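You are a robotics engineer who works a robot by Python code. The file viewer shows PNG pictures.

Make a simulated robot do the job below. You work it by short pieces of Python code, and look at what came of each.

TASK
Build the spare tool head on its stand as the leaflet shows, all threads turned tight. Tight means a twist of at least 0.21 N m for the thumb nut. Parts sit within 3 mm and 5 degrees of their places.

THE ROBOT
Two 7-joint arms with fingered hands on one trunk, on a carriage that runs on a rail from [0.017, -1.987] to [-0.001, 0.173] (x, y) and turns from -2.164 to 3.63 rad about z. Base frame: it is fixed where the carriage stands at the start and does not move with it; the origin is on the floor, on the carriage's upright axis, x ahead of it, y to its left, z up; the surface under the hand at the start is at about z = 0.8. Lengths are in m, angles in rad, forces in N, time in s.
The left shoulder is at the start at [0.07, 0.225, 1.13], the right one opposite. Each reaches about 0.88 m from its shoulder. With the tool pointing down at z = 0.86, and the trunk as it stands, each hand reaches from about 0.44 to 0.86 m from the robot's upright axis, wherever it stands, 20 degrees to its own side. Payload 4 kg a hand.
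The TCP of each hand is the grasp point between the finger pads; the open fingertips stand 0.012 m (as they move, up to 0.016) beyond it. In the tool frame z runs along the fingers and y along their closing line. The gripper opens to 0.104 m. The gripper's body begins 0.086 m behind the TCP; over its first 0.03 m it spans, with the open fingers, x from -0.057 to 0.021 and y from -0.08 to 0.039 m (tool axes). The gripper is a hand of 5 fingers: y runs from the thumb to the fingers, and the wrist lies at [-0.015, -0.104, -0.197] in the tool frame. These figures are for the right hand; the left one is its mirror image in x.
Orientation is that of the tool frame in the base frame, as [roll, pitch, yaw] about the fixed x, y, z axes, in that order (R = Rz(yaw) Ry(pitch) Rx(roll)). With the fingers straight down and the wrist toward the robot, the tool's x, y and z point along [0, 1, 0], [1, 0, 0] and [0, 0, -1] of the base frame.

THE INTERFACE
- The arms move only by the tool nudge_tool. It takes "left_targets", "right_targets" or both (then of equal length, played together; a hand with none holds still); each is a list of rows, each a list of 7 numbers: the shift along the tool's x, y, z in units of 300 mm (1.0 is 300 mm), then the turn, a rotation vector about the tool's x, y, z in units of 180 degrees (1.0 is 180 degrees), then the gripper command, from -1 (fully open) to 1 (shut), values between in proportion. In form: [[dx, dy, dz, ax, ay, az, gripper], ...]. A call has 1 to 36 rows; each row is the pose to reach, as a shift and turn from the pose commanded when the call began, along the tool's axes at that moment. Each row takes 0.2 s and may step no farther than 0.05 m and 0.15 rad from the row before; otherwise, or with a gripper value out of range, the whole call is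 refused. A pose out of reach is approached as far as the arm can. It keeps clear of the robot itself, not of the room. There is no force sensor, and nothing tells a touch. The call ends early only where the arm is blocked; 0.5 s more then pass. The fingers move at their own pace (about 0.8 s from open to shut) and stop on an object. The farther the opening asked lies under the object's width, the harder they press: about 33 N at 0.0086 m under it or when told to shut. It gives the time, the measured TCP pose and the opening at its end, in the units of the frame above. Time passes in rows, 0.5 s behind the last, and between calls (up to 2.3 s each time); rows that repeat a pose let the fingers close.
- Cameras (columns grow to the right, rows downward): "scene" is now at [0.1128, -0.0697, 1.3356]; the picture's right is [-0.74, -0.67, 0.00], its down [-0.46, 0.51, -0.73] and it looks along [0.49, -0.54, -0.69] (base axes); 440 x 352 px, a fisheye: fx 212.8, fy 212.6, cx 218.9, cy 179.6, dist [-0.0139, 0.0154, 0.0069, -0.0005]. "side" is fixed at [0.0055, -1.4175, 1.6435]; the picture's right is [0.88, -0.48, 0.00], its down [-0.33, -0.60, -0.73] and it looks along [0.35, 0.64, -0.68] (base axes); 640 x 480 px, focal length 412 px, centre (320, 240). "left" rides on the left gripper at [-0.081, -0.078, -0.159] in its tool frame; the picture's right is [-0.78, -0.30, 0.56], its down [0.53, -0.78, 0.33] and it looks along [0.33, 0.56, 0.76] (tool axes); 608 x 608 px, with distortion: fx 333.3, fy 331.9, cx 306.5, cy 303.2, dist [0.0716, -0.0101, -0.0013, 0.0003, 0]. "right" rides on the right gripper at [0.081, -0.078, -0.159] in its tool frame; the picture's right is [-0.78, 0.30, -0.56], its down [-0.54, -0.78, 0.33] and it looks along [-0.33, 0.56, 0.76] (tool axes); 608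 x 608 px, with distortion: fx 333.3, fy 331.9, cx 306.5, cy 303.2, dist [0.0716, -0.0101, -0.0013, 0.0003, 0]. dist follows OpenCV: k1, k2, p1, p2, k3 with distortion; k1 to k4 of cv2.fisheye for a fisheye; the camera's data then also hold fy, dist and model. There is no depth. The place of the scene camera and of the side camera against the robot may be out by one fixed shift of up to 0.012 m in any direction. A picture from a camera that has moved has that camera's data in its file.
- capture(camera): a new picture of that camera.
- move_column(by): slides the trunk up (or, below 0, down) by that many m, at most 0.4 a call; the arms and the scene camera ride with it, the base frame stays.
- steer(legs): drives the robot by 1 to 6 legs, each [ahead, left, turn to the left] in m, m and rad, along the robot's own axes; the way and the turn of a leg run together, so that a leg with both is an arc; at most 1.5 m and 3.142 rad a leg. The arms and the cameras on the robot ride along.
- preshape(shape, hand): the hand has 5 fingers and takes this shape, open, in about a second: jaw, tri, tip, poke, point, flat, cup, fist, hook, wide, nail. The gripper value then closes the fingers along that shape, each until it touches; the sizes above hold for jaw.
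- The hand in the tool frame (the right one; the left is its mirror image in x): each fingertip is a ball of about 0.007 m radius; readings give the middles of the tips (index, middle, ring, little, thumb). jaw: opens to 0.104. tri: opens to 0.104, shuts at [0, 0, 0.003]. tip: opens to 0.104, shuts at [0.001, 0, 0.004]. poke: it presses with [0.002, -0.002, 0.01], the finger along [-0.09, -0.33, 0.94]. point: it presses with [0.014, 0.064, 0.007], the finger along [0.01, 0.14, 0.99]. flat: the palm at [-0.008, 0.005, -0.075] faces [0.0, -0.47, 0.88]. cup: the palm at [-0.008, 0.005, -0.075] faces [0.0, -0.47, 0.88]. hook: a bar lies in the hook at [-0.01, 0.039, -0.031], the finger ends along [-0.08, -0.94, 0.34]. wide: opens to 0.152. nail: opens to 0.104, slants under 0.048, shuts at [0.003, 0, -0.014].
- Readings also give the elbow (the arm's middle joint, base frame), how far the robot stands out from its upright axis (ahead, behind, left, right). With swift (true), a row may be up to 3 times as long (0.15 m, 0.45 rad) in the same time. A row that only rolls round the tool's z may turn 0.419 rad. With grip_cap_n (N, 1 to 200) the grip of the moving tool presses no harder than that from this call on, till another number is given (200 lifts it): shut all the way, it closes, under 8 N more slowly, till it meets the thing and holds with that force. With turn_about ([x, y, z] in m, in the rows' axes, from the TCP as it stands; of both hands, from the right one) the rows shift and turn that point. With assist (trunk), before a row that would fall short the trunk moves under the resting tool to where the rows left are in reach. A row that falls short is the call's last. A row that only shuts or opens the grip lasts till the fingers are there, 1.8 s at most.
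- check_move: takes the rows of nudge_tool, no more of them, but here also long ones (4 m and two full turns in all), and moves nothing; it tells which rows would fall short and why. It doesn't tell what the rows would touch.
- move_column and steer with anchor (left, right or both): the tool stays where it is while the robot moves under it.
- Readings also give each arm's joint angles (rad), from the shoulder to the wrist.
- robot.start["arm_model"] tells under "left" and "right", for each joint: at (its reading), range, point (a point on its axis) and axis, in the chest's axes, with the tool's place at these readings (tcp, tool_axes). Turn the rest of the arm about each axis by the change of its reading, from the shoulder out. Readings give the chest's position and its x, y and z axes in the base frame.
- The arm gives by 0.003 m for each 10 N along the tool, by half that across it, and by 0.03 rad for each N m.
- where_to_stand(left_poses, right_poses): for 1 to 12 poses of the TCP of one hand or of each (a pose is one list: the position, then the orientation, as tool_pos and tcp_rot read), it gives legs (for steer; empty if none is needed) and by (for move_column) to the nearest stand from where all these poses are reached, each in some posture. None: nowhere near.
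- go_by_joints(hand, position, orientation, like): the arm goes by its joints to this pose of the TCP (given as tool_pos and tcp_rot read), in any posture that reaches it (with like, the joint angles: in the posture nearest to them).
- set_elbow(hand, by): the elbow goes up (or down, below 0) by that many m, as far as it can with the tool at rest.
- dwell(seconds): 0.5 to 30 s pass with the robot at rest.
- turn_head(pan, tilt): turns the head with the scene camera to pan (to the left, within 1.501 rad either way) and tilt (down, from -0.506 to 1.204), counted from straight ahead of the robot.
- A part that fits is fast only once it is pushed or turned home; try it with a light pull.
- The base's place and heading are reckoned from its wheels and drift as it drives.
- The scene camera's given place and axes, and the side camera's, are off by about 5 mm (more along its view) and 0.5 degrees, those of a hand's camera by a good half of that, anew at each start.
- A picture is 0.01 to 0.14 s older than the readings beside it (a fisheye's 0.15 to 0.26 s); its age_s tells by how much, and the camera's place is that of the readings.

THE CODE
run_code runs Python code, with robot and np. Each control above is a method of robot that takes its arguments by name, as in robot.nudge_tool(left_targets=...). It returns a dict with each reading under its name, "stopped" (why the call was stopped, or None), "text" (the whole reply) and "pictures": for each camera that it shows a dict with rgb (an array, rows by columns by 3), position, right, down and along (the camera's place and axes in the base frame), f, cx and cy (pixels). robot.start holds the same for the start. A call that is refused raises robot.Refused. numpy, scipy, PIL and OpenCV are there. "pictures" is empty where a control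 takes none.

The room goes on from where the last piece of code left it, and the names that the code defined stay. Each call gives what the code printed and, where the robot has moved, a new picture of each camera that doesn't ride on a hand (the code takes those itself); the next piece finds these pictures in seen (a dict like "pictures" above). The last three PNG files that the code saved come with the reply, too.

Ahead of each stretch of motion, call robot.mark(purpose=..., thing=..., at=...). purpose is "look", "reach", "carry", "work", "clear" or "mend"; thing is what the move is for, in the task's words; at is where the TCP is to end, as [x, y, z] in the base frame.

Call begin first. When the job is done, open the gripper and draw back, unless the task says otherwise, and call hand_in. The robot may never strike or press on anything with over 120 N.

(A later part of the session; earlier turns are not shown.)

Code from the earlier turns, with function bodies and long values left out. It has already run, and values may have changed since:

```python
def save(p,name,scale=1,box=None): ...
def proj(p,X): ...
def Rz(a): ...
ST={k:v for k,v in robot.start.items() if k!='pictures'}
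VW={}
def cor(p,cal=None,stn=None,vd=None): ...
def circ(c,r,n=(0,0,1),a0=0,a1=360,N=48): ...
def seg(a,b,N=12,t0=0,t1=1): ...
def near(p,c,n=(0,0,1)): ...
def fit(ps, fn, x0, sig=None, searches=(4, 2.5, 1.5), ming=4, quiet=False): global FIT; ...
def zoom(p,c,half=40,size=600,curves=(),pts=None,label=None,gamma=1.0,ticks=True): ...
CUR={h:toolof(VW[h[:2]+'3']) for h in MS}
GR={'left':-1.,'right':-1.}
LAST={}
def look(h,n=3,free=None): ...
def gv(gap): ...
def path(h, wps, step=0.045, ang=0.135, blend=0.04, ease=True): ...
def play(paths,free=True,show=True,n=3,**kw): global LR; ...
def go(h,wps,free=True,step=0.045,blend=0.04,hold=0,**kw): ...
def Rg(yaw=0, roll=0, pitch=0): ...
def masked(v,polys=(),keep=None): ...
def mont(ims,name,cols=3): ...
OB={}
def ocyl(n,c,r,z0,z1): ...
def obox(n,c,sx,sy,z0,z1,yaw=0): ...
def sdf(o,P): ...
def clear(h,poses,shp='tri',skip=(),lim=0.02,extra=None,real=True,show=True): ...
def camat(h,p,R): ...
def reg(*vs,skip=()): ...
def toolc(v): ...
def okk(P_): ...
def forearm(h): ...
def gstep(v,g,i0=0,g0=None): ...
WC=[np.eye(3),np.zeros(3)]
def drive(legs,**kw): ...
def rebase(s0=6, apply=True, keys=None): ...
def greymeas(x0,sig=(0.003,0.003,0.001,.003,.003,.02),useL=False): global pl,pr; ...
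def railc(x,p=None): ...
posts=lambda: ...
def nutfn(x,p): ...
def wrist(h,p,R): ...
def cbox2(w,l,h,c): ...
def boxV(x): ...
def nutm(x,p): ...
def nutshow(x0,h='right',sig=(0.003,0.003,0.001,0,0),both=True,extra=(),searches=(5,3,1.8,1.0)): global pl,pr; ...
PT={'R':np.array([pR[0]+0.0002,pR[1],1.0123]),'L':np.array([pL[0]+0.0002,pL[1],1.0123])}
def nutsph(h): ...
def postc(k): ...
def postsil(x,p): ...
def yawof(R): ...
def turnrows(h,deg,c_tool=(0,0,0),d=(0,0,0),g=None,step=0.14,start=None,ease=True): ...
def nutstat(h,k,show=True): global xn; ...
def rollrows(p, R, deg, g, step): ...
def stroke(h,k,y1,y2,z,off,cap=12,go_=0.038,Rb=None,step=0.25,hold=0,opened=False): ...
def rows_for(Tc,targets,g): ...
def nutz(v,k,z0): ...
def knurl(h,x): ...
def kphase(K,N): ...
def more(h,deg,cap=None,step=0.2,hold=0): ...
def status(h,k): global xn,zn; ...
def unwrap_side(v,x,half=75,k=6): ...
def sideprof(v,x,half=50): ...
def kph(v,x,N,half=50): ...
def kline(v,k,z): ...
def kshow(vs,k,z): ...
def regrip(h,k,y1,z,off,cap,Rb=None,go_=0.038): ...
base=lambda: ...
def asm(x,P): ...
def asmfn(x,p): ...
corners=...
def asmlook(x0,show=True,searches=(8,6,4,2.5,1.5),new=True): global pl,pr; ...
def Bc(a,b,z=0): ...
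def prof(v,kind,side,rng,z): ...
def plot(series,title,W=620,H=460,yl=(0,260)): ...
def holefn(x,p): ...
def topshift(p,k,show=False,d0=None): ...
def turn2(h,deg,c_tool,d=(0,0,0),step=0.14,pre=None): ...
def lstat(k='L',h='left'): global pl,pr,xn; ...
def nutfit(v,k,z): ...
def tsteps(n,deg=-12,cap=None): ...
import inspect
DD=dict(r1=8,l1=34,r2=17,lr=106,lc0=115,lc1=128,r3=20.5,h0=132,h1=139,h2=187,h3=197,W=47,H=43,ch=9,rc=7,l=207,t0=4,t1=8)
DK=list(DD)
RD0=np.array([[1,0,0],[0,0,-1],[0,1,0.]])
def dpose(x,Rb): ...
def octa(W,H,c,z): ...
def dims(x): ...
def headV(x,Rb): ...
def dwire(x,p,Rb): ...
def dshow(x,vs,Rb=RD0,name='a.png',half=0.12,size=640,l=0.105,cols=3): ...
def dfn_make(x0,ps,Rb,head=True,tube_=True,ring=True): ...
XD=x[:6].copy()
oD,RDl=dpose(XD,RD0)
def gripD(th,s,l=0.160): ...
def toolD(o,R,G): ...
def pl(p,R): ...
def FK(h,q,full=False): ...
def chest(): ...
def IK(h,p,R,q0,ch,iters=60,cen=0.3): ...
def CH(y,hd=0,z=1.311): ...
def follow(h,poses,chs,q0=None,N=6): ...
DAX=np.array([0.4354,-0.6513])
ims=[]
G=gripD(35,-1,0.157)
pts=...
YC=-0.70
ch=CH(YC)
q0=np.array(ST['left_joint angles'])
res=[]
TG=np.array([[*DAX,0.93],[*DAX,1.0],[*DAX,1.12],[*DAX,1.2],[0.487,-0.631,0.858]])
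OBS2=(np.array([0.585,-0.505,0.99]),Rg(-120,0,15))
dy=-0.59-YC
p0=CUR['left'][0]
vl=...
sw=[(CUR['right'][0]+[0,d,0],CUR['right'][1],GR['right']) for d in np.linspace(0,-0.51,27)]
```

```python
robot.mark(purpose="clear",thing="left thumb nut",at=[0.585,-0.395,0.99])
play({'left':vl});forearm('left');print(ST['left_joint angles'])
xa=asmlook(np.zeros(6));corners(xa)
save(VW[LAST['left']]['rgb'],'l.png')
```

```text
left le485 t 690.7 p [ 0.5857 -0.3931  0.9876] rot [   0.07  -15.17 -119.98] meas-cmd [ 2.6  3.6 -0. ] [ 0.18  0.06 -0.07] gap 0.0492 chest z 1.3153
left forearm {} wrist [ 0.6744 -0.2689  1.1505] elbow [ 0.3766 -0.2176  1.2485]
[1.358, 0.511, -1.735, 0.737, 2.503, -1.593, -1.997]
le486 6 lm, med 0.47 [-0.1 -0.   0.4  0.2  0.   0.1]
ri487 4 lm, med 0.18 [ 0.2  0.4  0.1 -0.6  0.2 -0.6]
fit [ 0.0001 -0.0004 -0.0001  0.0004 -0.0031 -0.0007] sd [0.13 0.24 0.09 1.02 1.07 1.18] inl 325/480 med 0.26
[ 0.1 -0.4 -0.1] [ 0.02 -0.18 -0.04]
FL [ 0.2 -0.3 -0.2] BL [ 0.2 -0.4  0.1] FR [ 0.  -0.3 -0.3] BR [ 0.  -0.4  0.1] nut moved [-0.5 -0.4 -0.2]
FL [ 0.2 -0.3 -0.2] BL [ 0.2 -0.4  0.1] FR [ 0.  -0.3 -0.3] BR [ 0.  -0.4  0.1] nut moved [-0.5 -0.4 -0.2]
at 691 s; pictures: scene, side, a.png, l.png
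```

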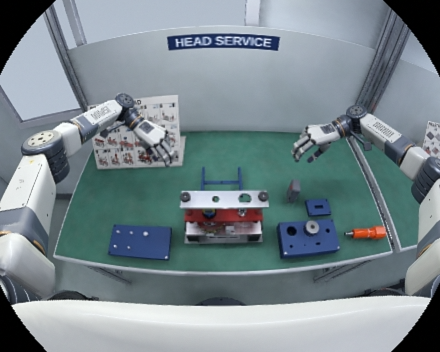

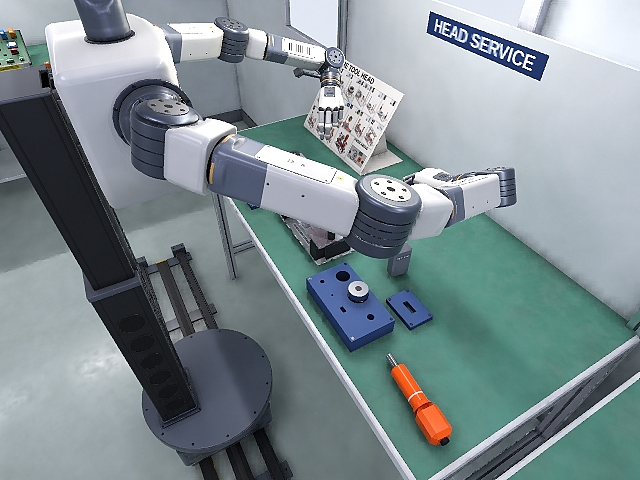

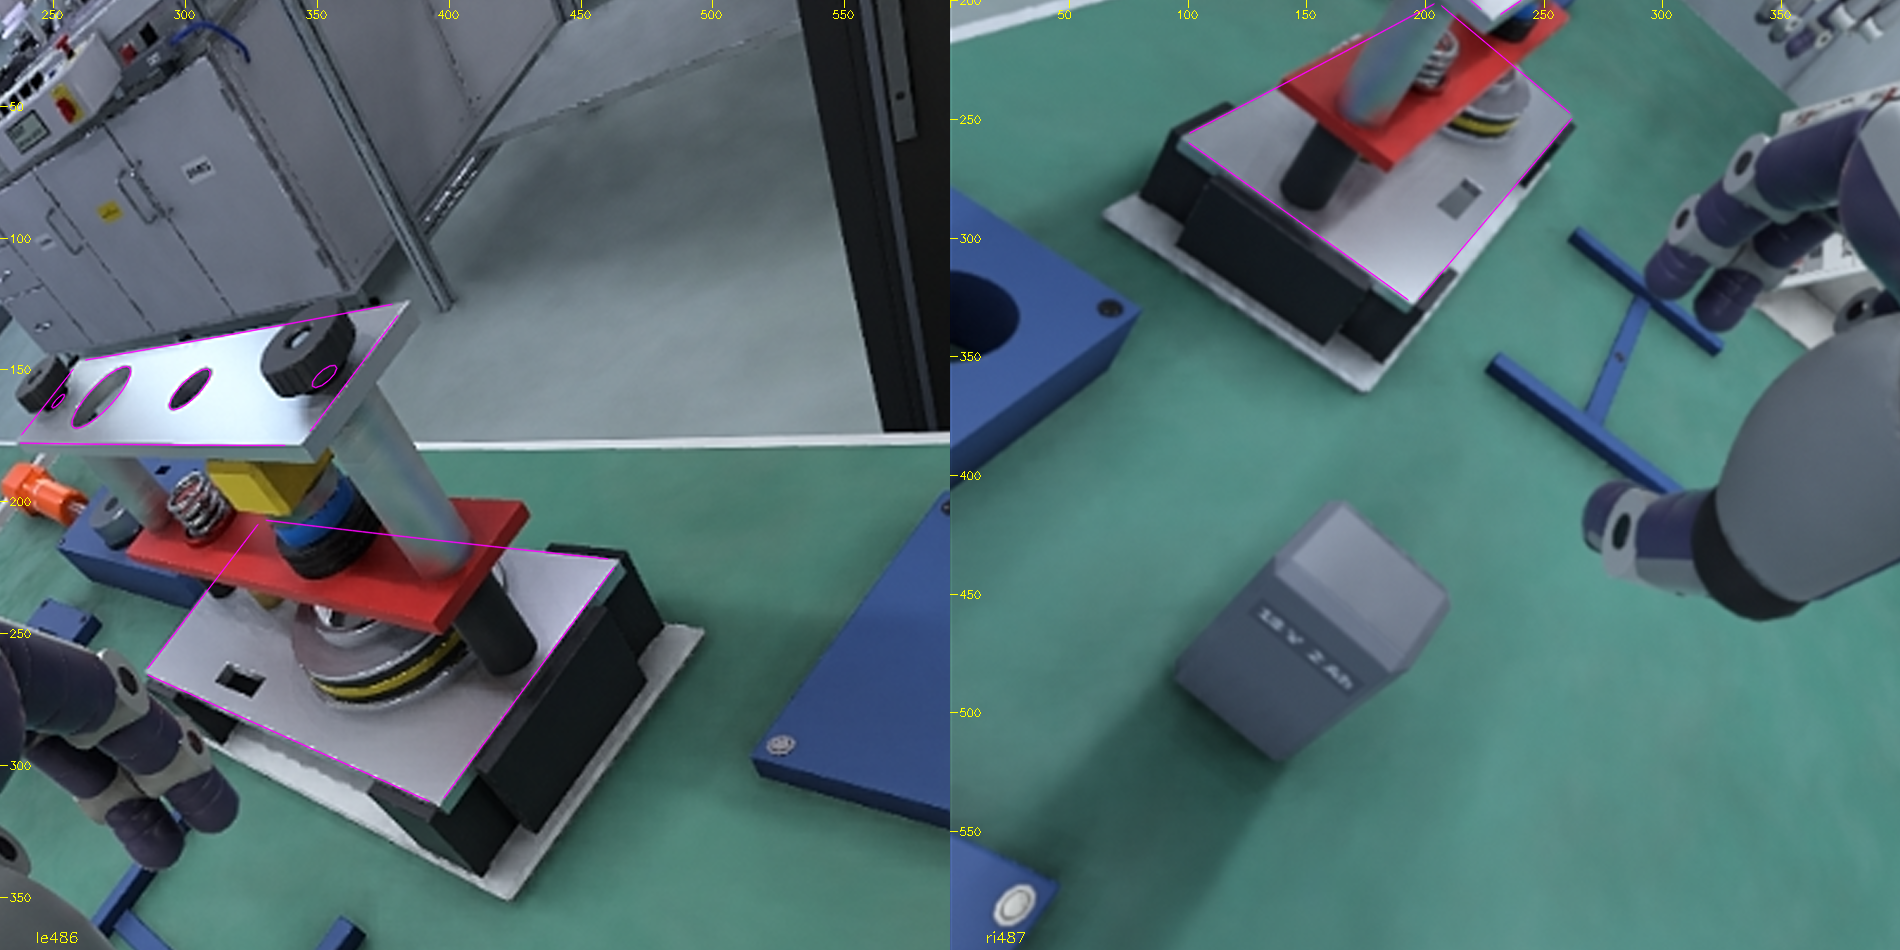

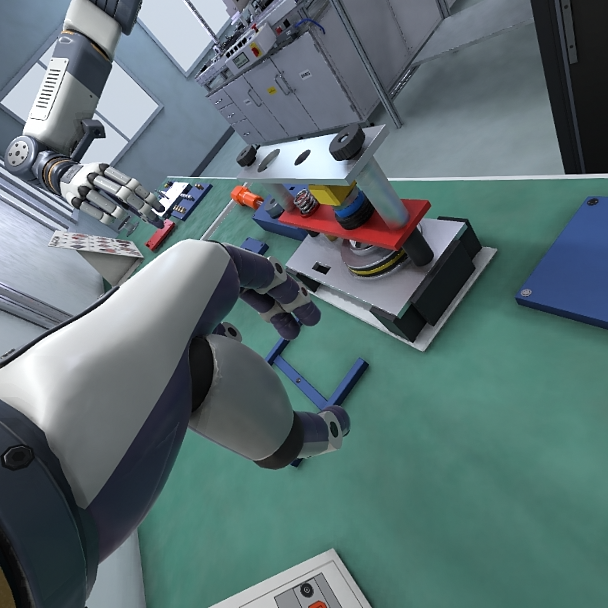

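```python
G=gripD(35,-1,0.157);pk=toolD(oD,RDl,G)
robot.mark(purpose="reach",thing="driver",at=[float(v) for v in pk[0]])
drive([[0.008,-0.51,0.0]])
print(WC)
mont([VW[LAST['left']]['rgb'],VW[LAST['right']]['rgb']],'a.png',2)
```

```text
[0.0086, -1.102, -0.001] [0.01, -1.1018, 1.3157]
left le488 t 694.2 p [ 0.5904 -0.9033  0.9863] rot [   0.09  -15.02 -120.2 ] meas-cmd [ 2.6  3.6 -0. ] [ 0.18  0.06 -0.07] gap 0.0492 chest z 1.3157
right ri489 t 694.2 p [ 0.5729 -1.3587  1.0212] rot [  0.17 -21.85 100.  ] meas-cmd [-0.6 -0.4 -0. ] [ 0.23 -0.32 -0.02] gap 0.046 chest z 1.3157
[array([[1., 0., 0.],
       [0., 1., 0.],
       [0., 0., 1.]]), array([0., 0., 0.])]
at 694 s; pictures: scene, side, a.png
```

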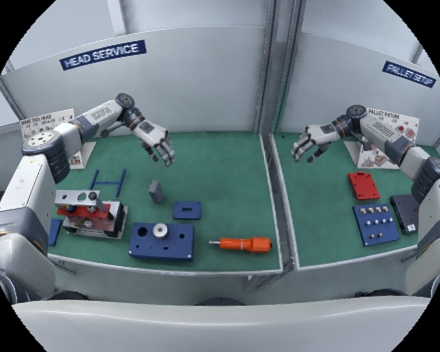

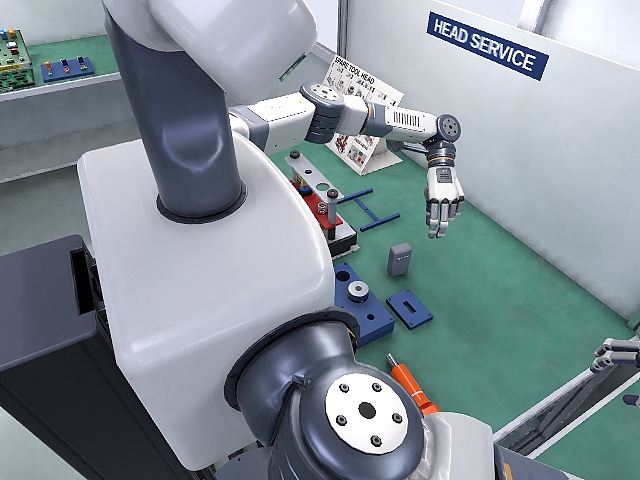

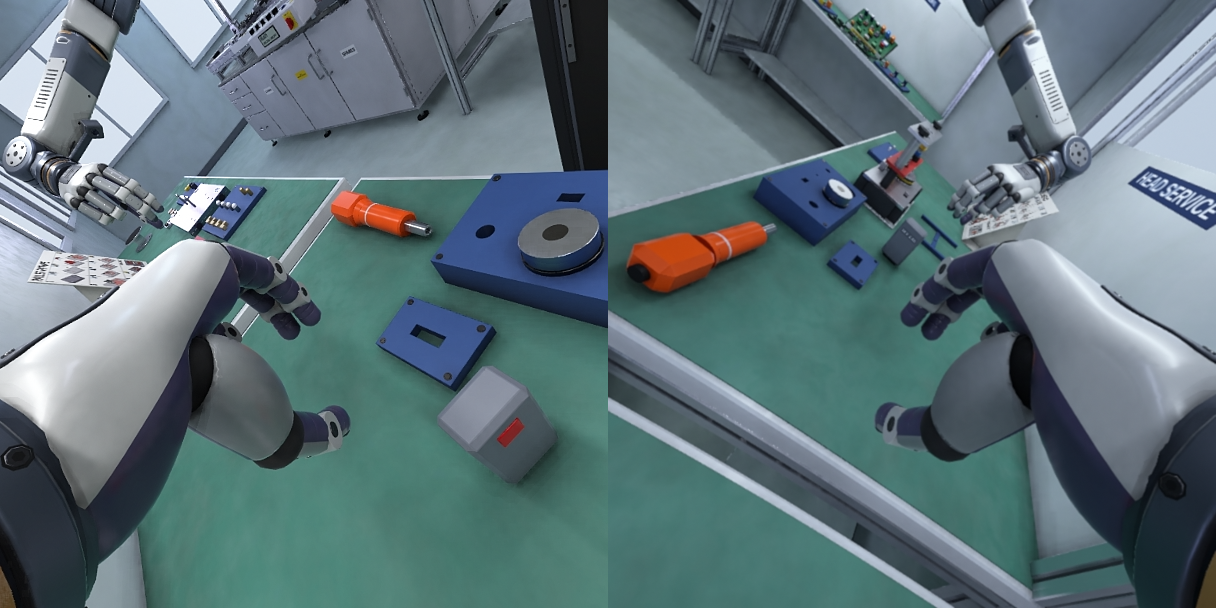

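```python
src=inspect.getsource(rebase).replace("c=np.array([0.005,-0.591,0])","c=np.array([ST['robot x, y, heading'][0],ST['robot x, y, heading'][1],0])")
exec(src)
d=rebase(apply=False)
dshow(XD,[LAST['left'],LAST['right']],size=900,cols=2)
```

```text
le488 ['rackBR', 'rackhole', 'holdBL', 'holdBR', 'holdFL', 'holdFR']
ri489 ['rackBR', 'rackhole', 'holdBL', 'holdBR', 'holdFL', 'holdFR', 'pegFR']
shift mm [-0.4215 -1.3893] deg -0.1385920852101263 med before 0.76 after 0.19
at 694 s; pictures: a.png
```

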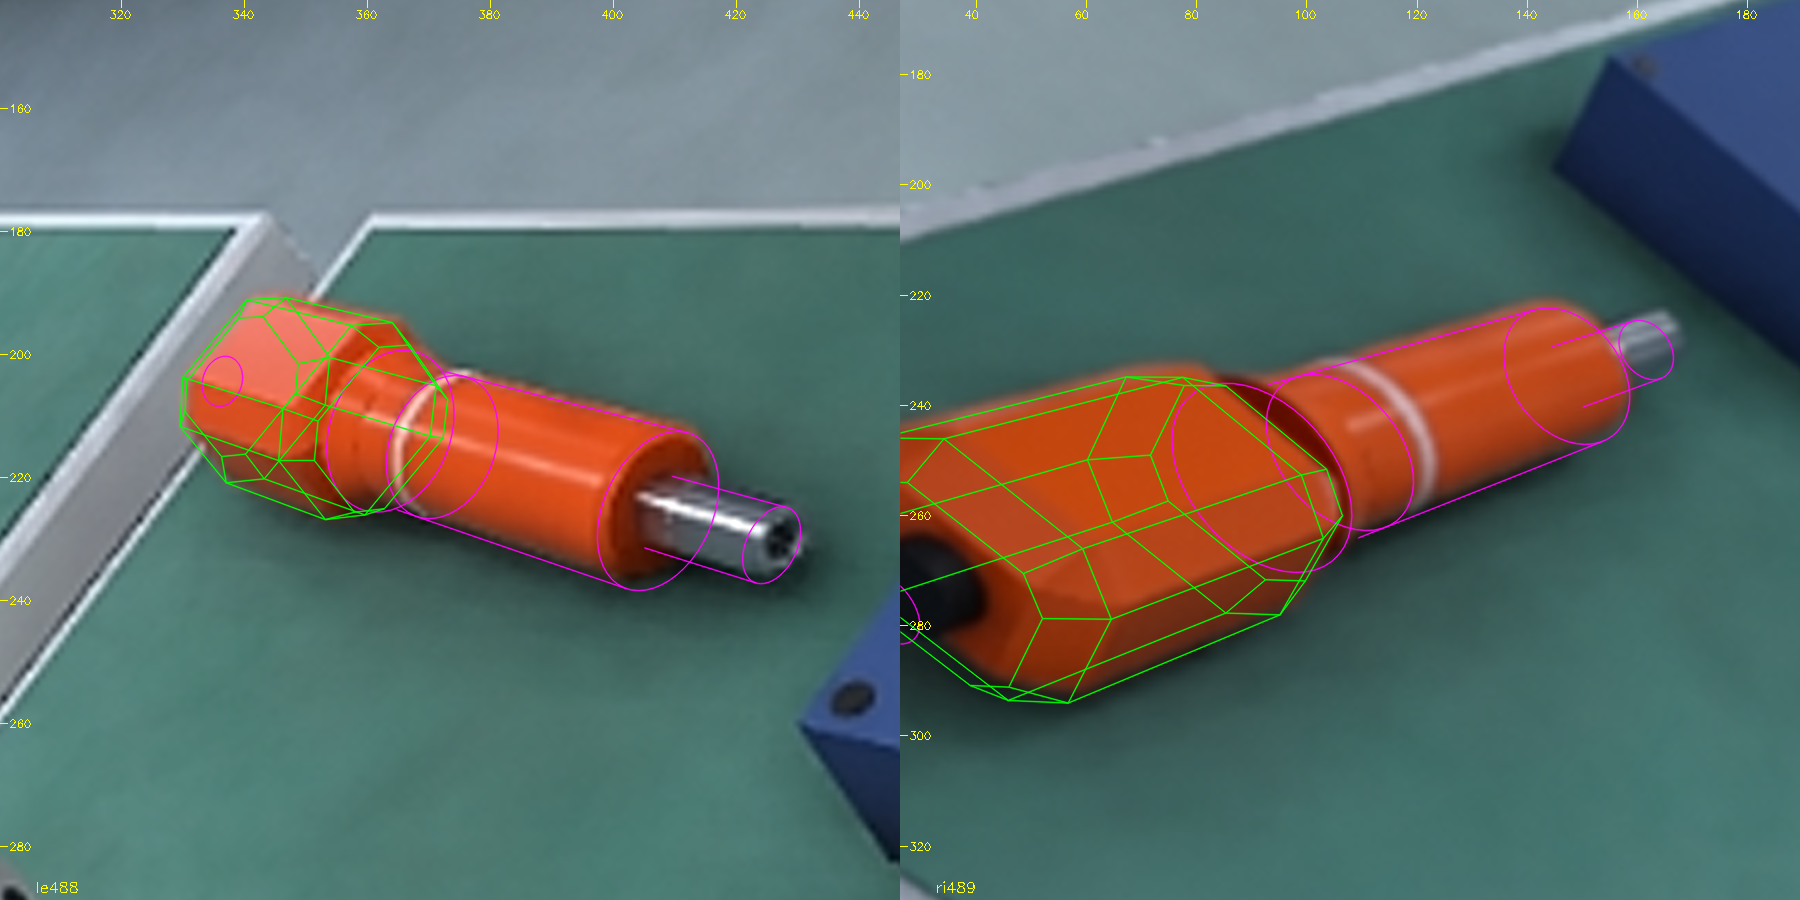

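```python
d=rebase(apply=True);pn=reg()
ps=pn+[masked('ri25',[[(243,400),(320,400),(320,503),(243,503)]]),masked('ri3',[[(245,400),(330,400),(330,470),(285,470),(272,498),(245,495)]]),cor('le179'),cor('ri1')]
x=np.r_[XD,[DD[k]/1000 for k in DK]];x[2]+=0.002
sg=dict(r1=1,l1=2,r2=1,h1=2,h2=3,h3=3,W=3,H=3,ch=3,t1=2)
for it in range(2):
    x=fit(ps,dfn_make(x,ps,RD0),x,np.r_[0.003,0.003,0.002,0.03,0.03,0.03,[sg.get(k,0)/1000 for k in DK]],searches=(3,2,1.5),quiet=it==0)
print({k:round(float(v*1000),1) for k,v in zip(DK,x[6:])});dshow(x,pn,size=900,cols=2,half=0.125)
```

```text
le488 ['rackBR', 'rackhole', 'holdBL', 'holdBR', 'holdFL', 'holdFR']
ri489 ['rackBR', 'rackhole', 'holdBL', 'holdBR', 'holdFL', 'holdFR', 'pegFR']
shift mm [-0.4215 -1.3893] deg -0.1385920852101263 med before 0.76 after 0.19
le490 7 lm, med 0.23 [-0.  -0.  -0.1 -0.1 -0.1 -0.4]
ri491 8 lm, med 0.20 [-0.1  0.1 -0.1 -0.2  0.1  0.1]
fit [ 0.3778 -1.0599  0.8163 -0.0403  0.0195 -0.0908  0.008   0.0323  0.0175  0.108   0.116   0.129   0.0205  0.133   0.1425  0.1901  0.1975  0.0459  0.0411
  0.0084  0.007   0.208   0.004   0.0047] sd [ 0.1   0.28  0.27  2.08 12.81  0.89  0.11  0.38  0.08  0.    0.    0.    0.    0.    0.79  0.58  0.6   0.28  0.76  0.46  0.    0.    0.    0.53] inl 561/799 med 0.20
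{'r1': 8.0, 'l1': 32.3, 'r2': 17.5, 'lr': 108.0, 'lc0': 116.0, 'lc1': 129.0, 'r3': 20.5, 'h0': 133.0, 'h1': 142.5, 'h2': 190.1, 'h3': 197.5, 'W': 45.9, 'H': 41.1, 'ch': 8.4, 'rc': 7.0, 'l': 208.0, 't0': 4.0, 't1': 4.7}
at 694 s; pictures: a.png
```

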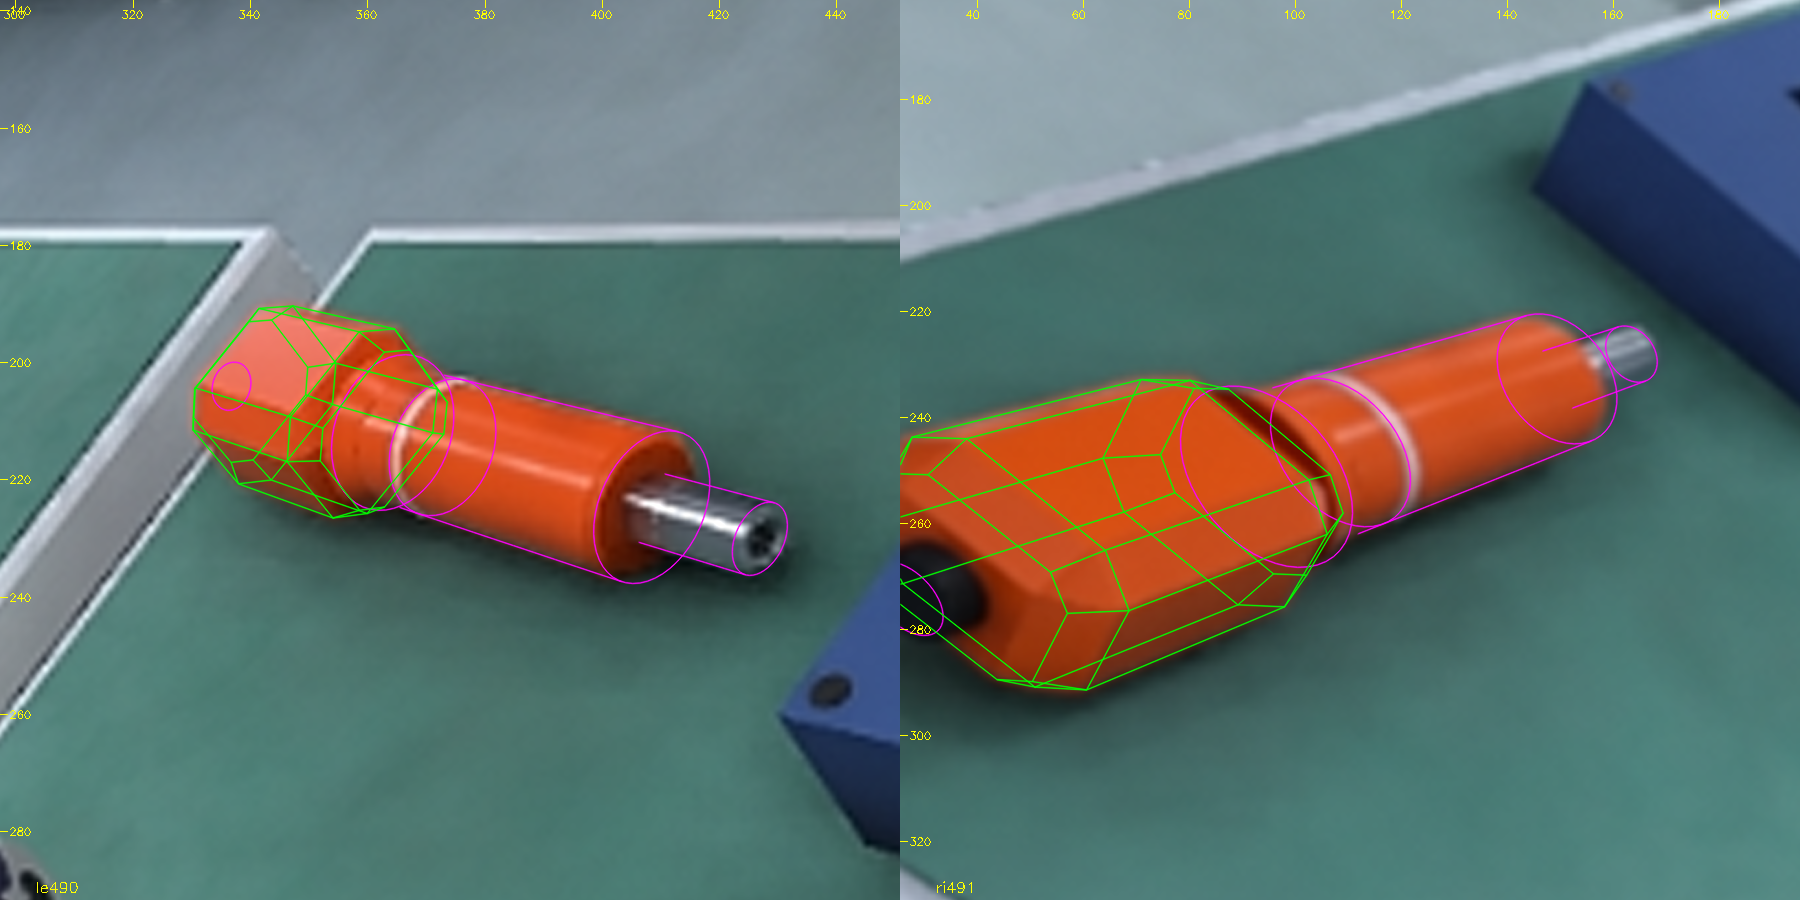

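```python
XD=x[:6].copy();XD[4]=0.003;DD.update({k:float(v*1000) for k,v in zip(DK,x[6:])});DD.update(H=41.8,ch=9.0)
oD,RDl=dpose(XD,RD0);print(RDl.round(3))
G=gripD(35,-1,0.158);pk=toolD(oD,RDl,G);print(pk[0])
a_=RDl[:,2];yw=np.degrees(np.arctan2(-a_[0],a_[1]))
obox('drvH',oD+a_*0.166,0.046,0.066,0.80,0.8435,np.radians(-5.2));obox('drvB',oD+a_*0.07,0.036,0.14,0.80,0.838,np.radians(-5.2))
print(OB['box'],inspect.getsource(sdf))
pre=(pk[0]-0.05*pk[1][:,2],pk[1])
vr=path('right',[(pk[0]-0.13*pk[1][:,2],Rz(-8)@pk[1],gv(0.072)),(pre[0],pre[1],gv(0.072))],blend=0.05);vr=gstep(vr,gv(0.072))
okk({'right':vr+[(pk[0],pk[1],GR['right'])]});clear('right',vr+[(pk[0],pk[1],gv(0.072))],lim=0.05);print(len(vr))
```

```text
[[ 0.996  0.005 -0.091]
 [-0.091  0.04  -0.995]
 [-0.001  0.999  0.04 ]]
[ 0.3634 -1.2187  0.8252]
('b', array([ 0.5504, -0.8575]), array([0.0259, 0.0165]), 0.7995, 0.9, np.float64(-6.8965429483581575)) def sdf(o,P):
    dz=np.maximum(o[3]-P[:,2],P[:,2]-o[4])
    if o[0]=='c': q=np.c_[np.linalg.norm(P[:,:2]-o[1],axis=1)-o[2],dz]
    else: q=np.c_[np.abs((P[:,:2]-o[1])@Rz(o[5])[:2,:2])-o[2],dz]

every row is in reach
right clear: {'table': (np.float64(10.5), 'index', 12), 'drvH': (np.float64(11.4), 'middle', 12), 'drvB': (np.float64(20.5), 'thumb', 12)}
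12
at 694 s; pictures: scene, side
```

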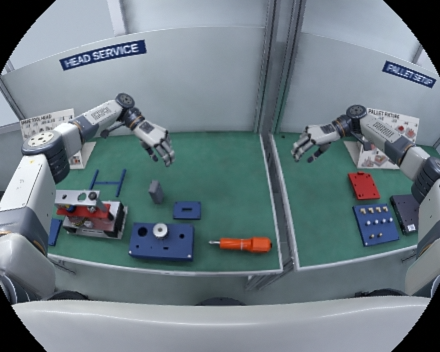

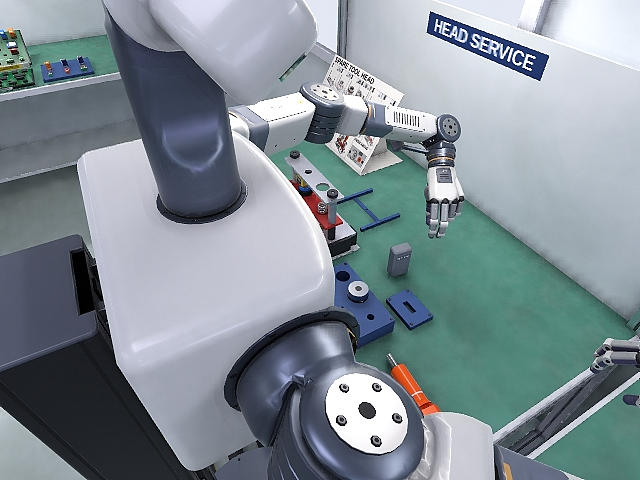

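```python
obox('drvH',oD+a_*0.166,0.046,0.066,0.80,0.8435,-5.2);obox('drvB',oD+a_*0.07,0.036,0.14,0.80,0.838,-5.2)
clear('right',vr+[(pk[0],pk[1],gv(0.072))],lim=0.05)
robot.mark(purpose="reach",thing="driver",at=[float(v) for v in pk[0]])
play({'right':vr},grip_cap_n=30);print(ST['right_joint angles'],ST['right_fingertips']);look('left')
pn=reg();dshow(XD,pn,size=900,cols=2,half=0.125);save(VW[LAST['right']]['rgb'],'r.png')
```

```text
right clear: {'table': (np.float64(10.5), 'index', 12), 'drvH': (np.float64(13.0), 'middle', 12), 'drvB': (np.float64(19.9), 'middle', 12)}
right ri492 t 697.2 p [ 0.3596 -1.2458  0.8669] rot [-32.75   0.1  174.9 ] meas-cmd [-2.  -0.5 -0.4] [ 0.27 -0.5   0.09] gap 0.0736 chest z 1.3165
[0.953, 0.852, -1.59, 1.686, 1.974, -1.239, -2.658] [[0.0091, 0.0428, 0.0037], [-0.0086, 0.0429, 0.0034], [-0.0248, -0.0063, -0.0555], [-0.0357, -0.0074, -0.0629], [-0.0007, -0.0446, 0.0026]]
le493 7 lm, med 0.24 [ 0.1 -0.  -0.1 -0.1  0.1 -0.5]
ri492 6 lm, med 0.20 [-0.1 -0.1  0.1  0.2  0.2 -0.1]
at 697 s; pictures: scene, side, a.png, r.png
```

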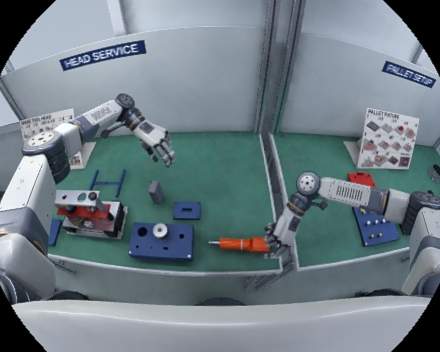

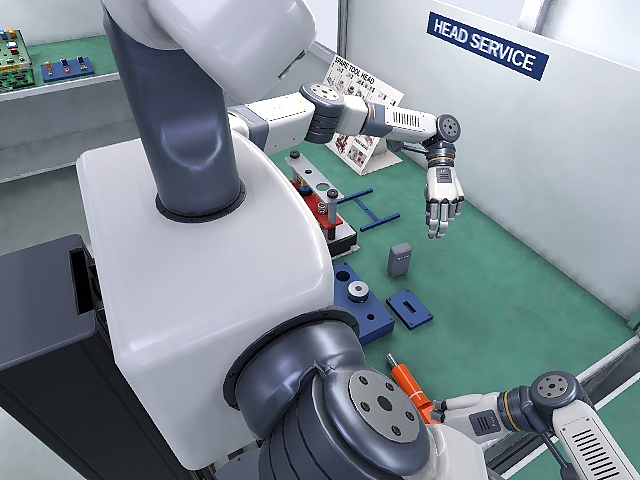

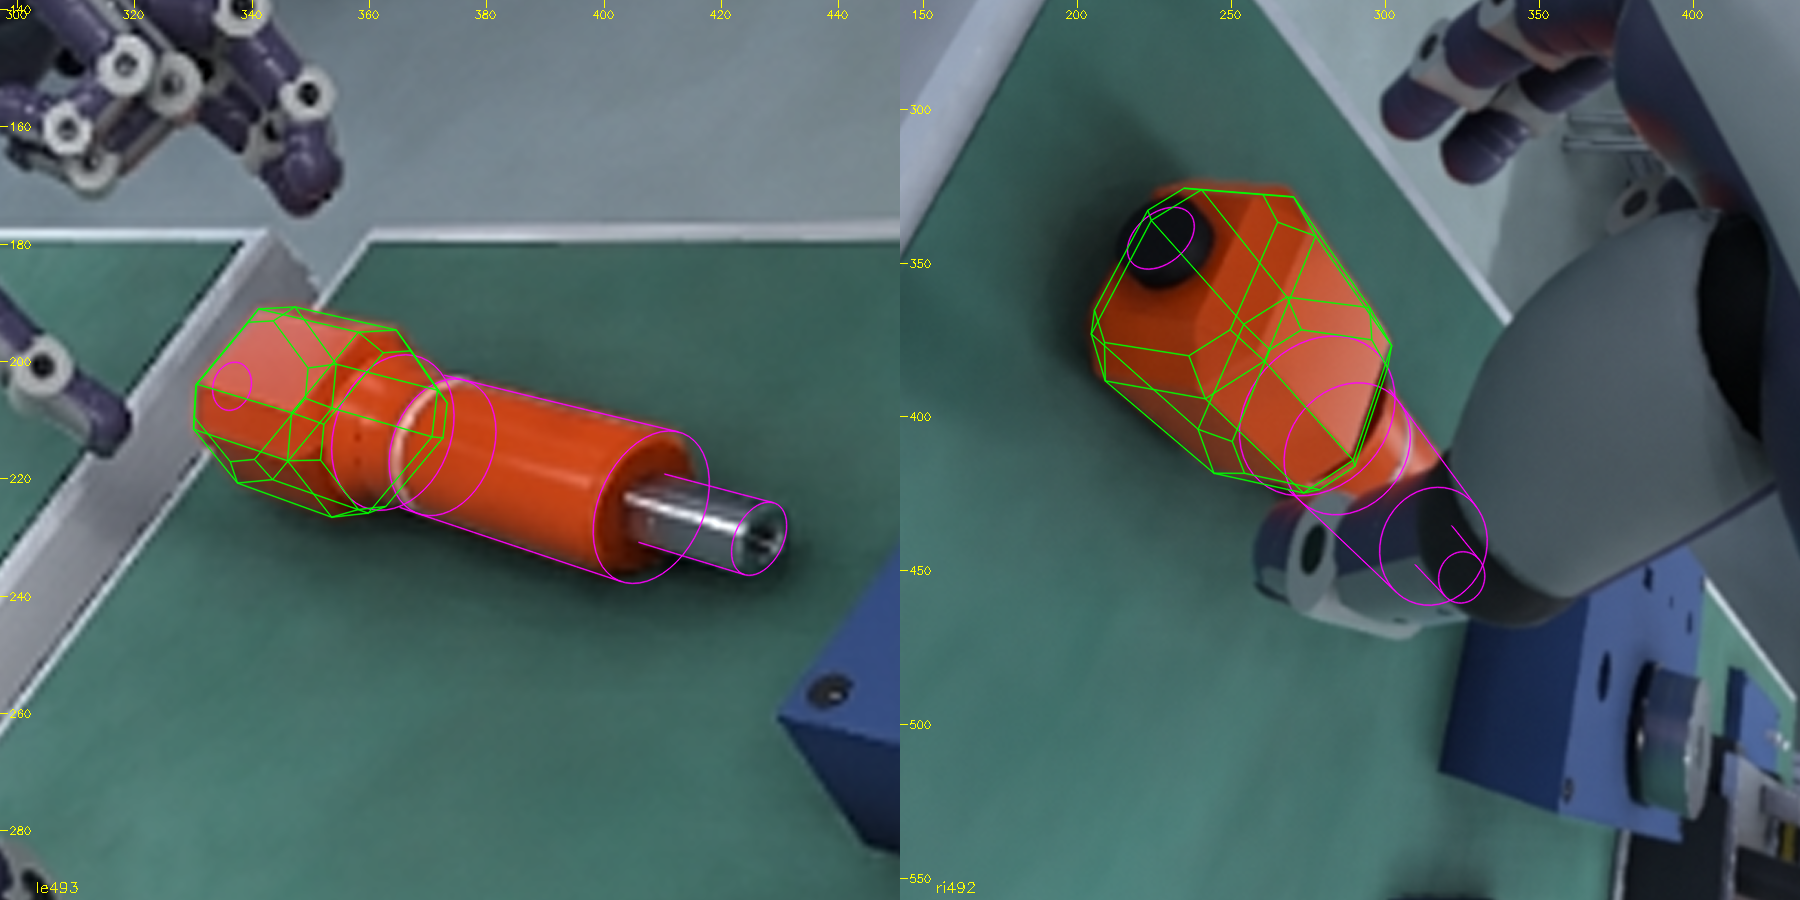

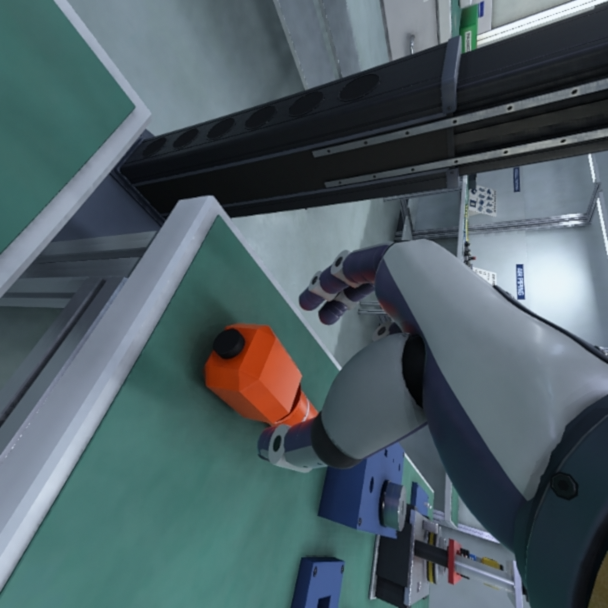

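```python
def dfn2(x0,ps,Rb,head=True,barrel=True,cap_=True,tube_=True):
    # silhouette of the head + cap + barrel + tube
    f0=dfn_make(x0,ps,Rb,head=head,tube_=tube_)
    o0,R0_=dpose(x0,Rb)
    def fn(x,p):
        c=f0(x,p);o,R=dpose(x,Rb);d=dims(x);a=R[:,2];A=lambda l:o+a*l/1000
        if cap_ and (p['position']-(o0+R0_[:,2]*0.2))@R0_[:,2]>0.03:
            n_=near(p,o0+R0_[:,2]*0.2,R0_[:,2]);c=c+[circ(A(d['h3']),d['rc']/1000,a,n_-70,n_+70,12)]
        return c
    return fn
pr=masked(LAST['right'],[[(257,430),(290,421),(322,410),(330,380),(420,330),(420,560),(250,560)]])
ps=[pn[0],pr,cor('ri491'),masked('ri25',[[(243,400),(320,400),(320,503),(243,503)]]),masked('ri3',[[(245,400),(330,400),(330,470),(285,470),(272,498),(245,495)]]),cor('le179'),cor('ri1')]
DD.update(t1=8,h3=199,rc=8,h2=190.5)
x=np.r_[XD,[DD[k]/1000 for k in DK]]
sg=dict(r1=1,l1=2,r2=1,h1=2,h2=3,h3=3,W=3,H=3,ch=3,t1=2,rc=1)
for it in range(3):
    x=fit(ps,dfn2(x,ps,RD0),x,np.r_[0.003,0.003,0.002,0.03,0.03,0.03,[sg.get(k,0)/1000 for k in DK]],searches=(4,2.5,1.5),quiet=it<2)
print({k:round(float(v*1000),1) for k,v in zip(DK,x[6:])});dshow(x,[pr,cor('ri491')],size=900,cols=2,half=0.06,l=0.17)
```

```text
fit [ 0.3777 -1.0593  0.8164 -0.0385  0.0253 -0.09    0.0035  0.0331  0.0175  0.108   0.116   0.129   0.0205  0.133   0.1441  0.1919  0.2     0.0455  0.0399
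  0.0075  0.0068  0.208   0.004   0.0065] sd [0.11 0.24 0.27 1.96 9.98 0.88 0.14 0.35 0.07 0.   0.   0.   0.   0.   0.61 0.41 0.52 0.22 0.63 0.38 0.41 0.   0.   0.55] inl 632/992 med 0.23
{'r1': 3.5, 'l1': 33.1, 'r2': 17.5, 'lr': 108.0, 'lc0': 116.0, 'lc1': 129.0, 'r3': 20.5, 'h0': 133.0, 'h1': 144.1, 'h2': 191.9, 'h3': 200.0, 'W': 45.5, 'H': 39.9, 'ch': 7.5, 'rc': 6.8, 'l': 208.0, 't0': 4.0, 't1': 6.5}
at 697 s; pictures: a.png
```

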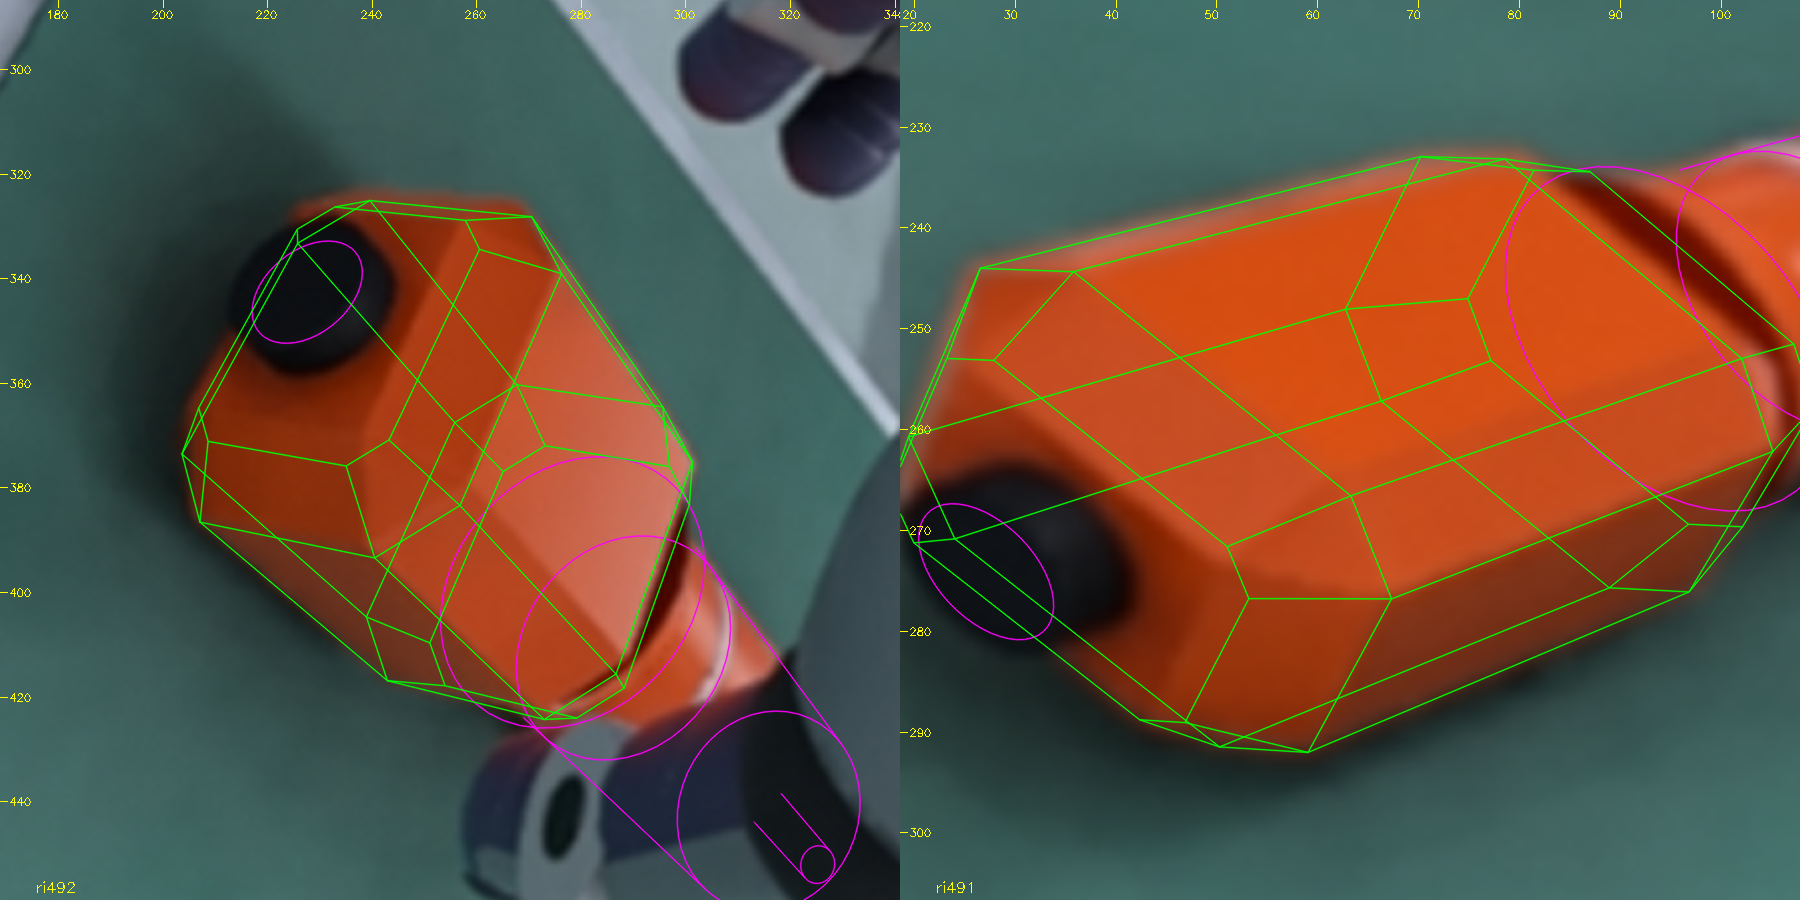

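```python
def headV(x,Rb):
    o,R=dpose(x,Rb);d=dims(x);W,H,c=d['W'],d['H'],d['ch']
    V=np.concatenate([octa(W-2*c,H-2*c,0.01,d['h1']-c),octa(W,H,c,d['h1']),octa(W,H,c,d['h2']),octa(W-2*c,H-2*c,0.01,d['h2']+c)])
    return o+V@R.T
DD.update(r1=8,l1=32.6,r2=17.5,h1=142,h2=191,h3=200,W=46,H=42,ch=9,rc=8,l=208)
def dfn3(x0,ps,Rb,tube_=True,inner=True):
    f0=dfn_make(x0,ps,Rb,tube_=tube_);o0,R0_=dpose(x0,Rb);V0=headV(x0,Rb);IE={}
    for p in ps:
        E=[];v=p['position']-(o0+R0_[:,2]*0.167);v/=np.linalg.norm(v);vd=R0_.T@v
        if inner and np.linalg.norm(p['position']-o0-R0_[:,2]*0.167)<0.45:
            N=[np.array([np.cos(t),np.sin(t),0]) for t in np.radians(np.arange(8)*45)]
            for i in range(8):
                if N[i]@vd>0.25 and N[(i+1)%8]@vd>0.25: E.append((8+i,16+i))
            for k in range(4):
                if N[2*k]@vd>0.25 and (N[2*k]+[0,0,1])@vd>0.35: E.append((16+(2*k-1)%8,16+2*k))
        IE[p['name']]=E
    def fn(x,p):
        V=headV(x,Rb);return f0(x,p)+[seg(V[i],V[j],10,0.15,0.85) for i,j in IE[p['name']]]
    return fn
x=np.r_[XD,[DD[k]/1000 for k in DK]]
sg=dict(l1=2,r2=1,h1=2,h2=3,W=3,H=3,ch=3)
for it in range(3):
    x=fit(ps,dfn3(x,ps,RD0),x,np.r_[0.003,0.003,0.002,0.03,0.03,0.03,[sg.get(k,0)/1000 for k in DK]],searches=(3,2,1.5),quiet=it<2)
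print({k:round(float(v*1000),1) for k,v in zip(DK,x[6:])});dshow(x,[pr,cor('ri491')],size=900,cols=2,half=0.06,l=0.17)
```

```text
fit [ 0.378  -1.0586  0.8168 -0.0348  0.0179 -0.0921  0.008   0.0338  0.0175  0.108   0.116   0.129   0.0205  0.133   0.1432  0.193   0.2     0.0454  0.0401
  0.0076  0.008   0.208   0.004   0.008 ] sd [0.1  0.28 0.25 1.75 6.45 0.76 0.   0.38 0.07 0.   0.   0.   0.   0.   0.36 0.3  0.   0.18 0.31 0.19 0.   0.   0.   0.  ] inl 671/1095 med 0.21
{'r1': 8.0, 'l1': 33.8, 'r2': 17.5, 'lr': 108.0, 'lc0': 116.0, 'lc1': 129.0, 'r3': 20.5, 'h0': 133.0, 'h1': 143.2, 'h2': 193.0, 'h3': 200.0, 'W': 45.4, 'H': 40.1, 'ch': 7.6, 'rc': 8.0, 'l': 208.0, 't0': 4.0, 't1': 8.0}
at 697 s; pictures: a.png
```

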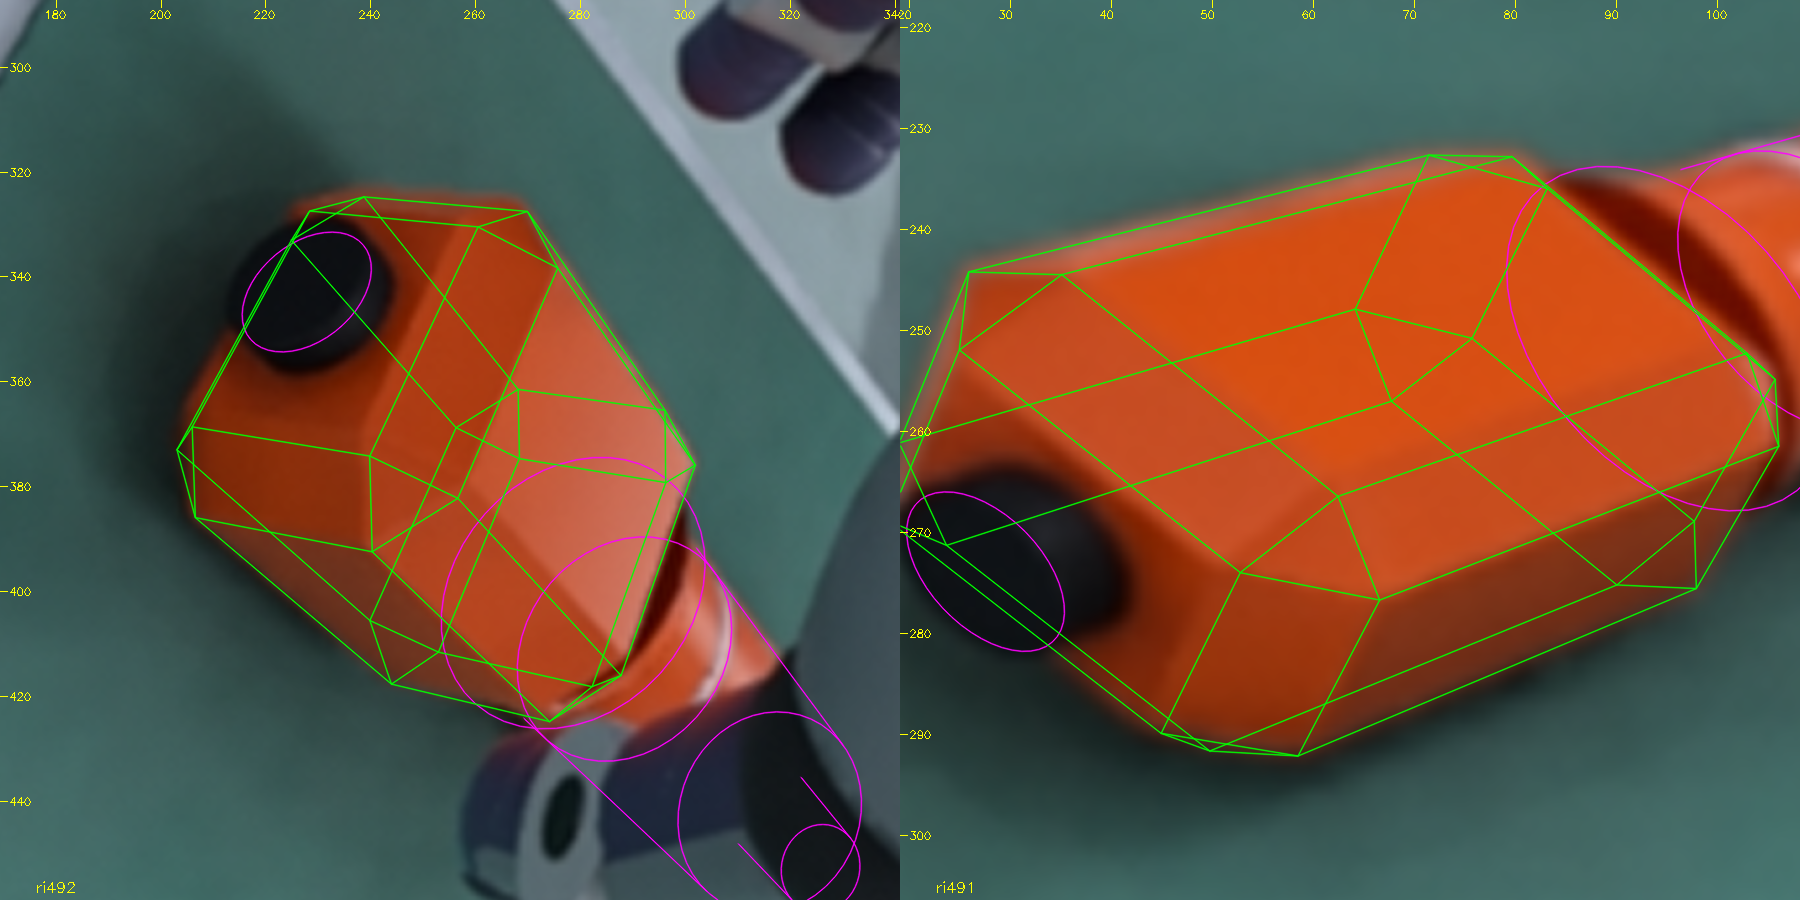

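```python
XD=x[:6].copy();XD[4]=0.005;DD.update(l1=33.3,h1=142.6,h2=192.8,W=46,H=41.3,ch=8.2,h3=201,l=208.5)
oD,RDl=dpose(XD,RD0);G=gripD(35,-1,0.158);pk=toolD(oD,RDl,G);print(pk[0],toolc(LAST['right'])[0]-CUR['right'][0])
go('right',[(pk[0]+[0,0,-0.0005],pk[1],None,0.02)])
print(ST['right_fingertips']);look('left');pn=reg()
tc,Rc=toolc(LAST['right']);print('tips in driver frame',((tc+np.array(ST['right_fingertips'])@Rc.T-oD)@RDl*1000).round(1)[[0,1,4]])
dshow(XD,pn,size=900,cols=2,half=0.08,l=0.16)
```

```text
[ 0.3633 -1.2174  0.8249] [-0.0002  0.     -0.0001]
right ri494 t 698.5 p [ 0.3656 -1.2156  0.8225] rot [-32.71  -0.31 174.83] meas-cmd [ 0.3  1.3 -2.3] [ 0.   -0.35  0.2 ] gap 0.0736 chest z 1.3165
[[0.0091, 0.0428, 0.0037], [-0.0086, 0.0429, 0.0034], [-0.0248, -0.0063, -0.0555], [-0.0357, -0.0074, -0.0629], [-0.0007, -0.0446, 0.0026]]
le495 6 lm, med 0.22 [ 0.5 -0.7 -0.2  1.   0.8 -0.5]
ri494 5 lm, med 0.60 [ 0.1 -0.4  0.5  0.9  0.2 -0.1]
tips in driver frame [[-41.5  -8.1 163.1]
 [-41.6   2.3 148.7]
 [ 45.9  -1.8 155.4]]
at 698 s; pictures: scene, side, a.png
```

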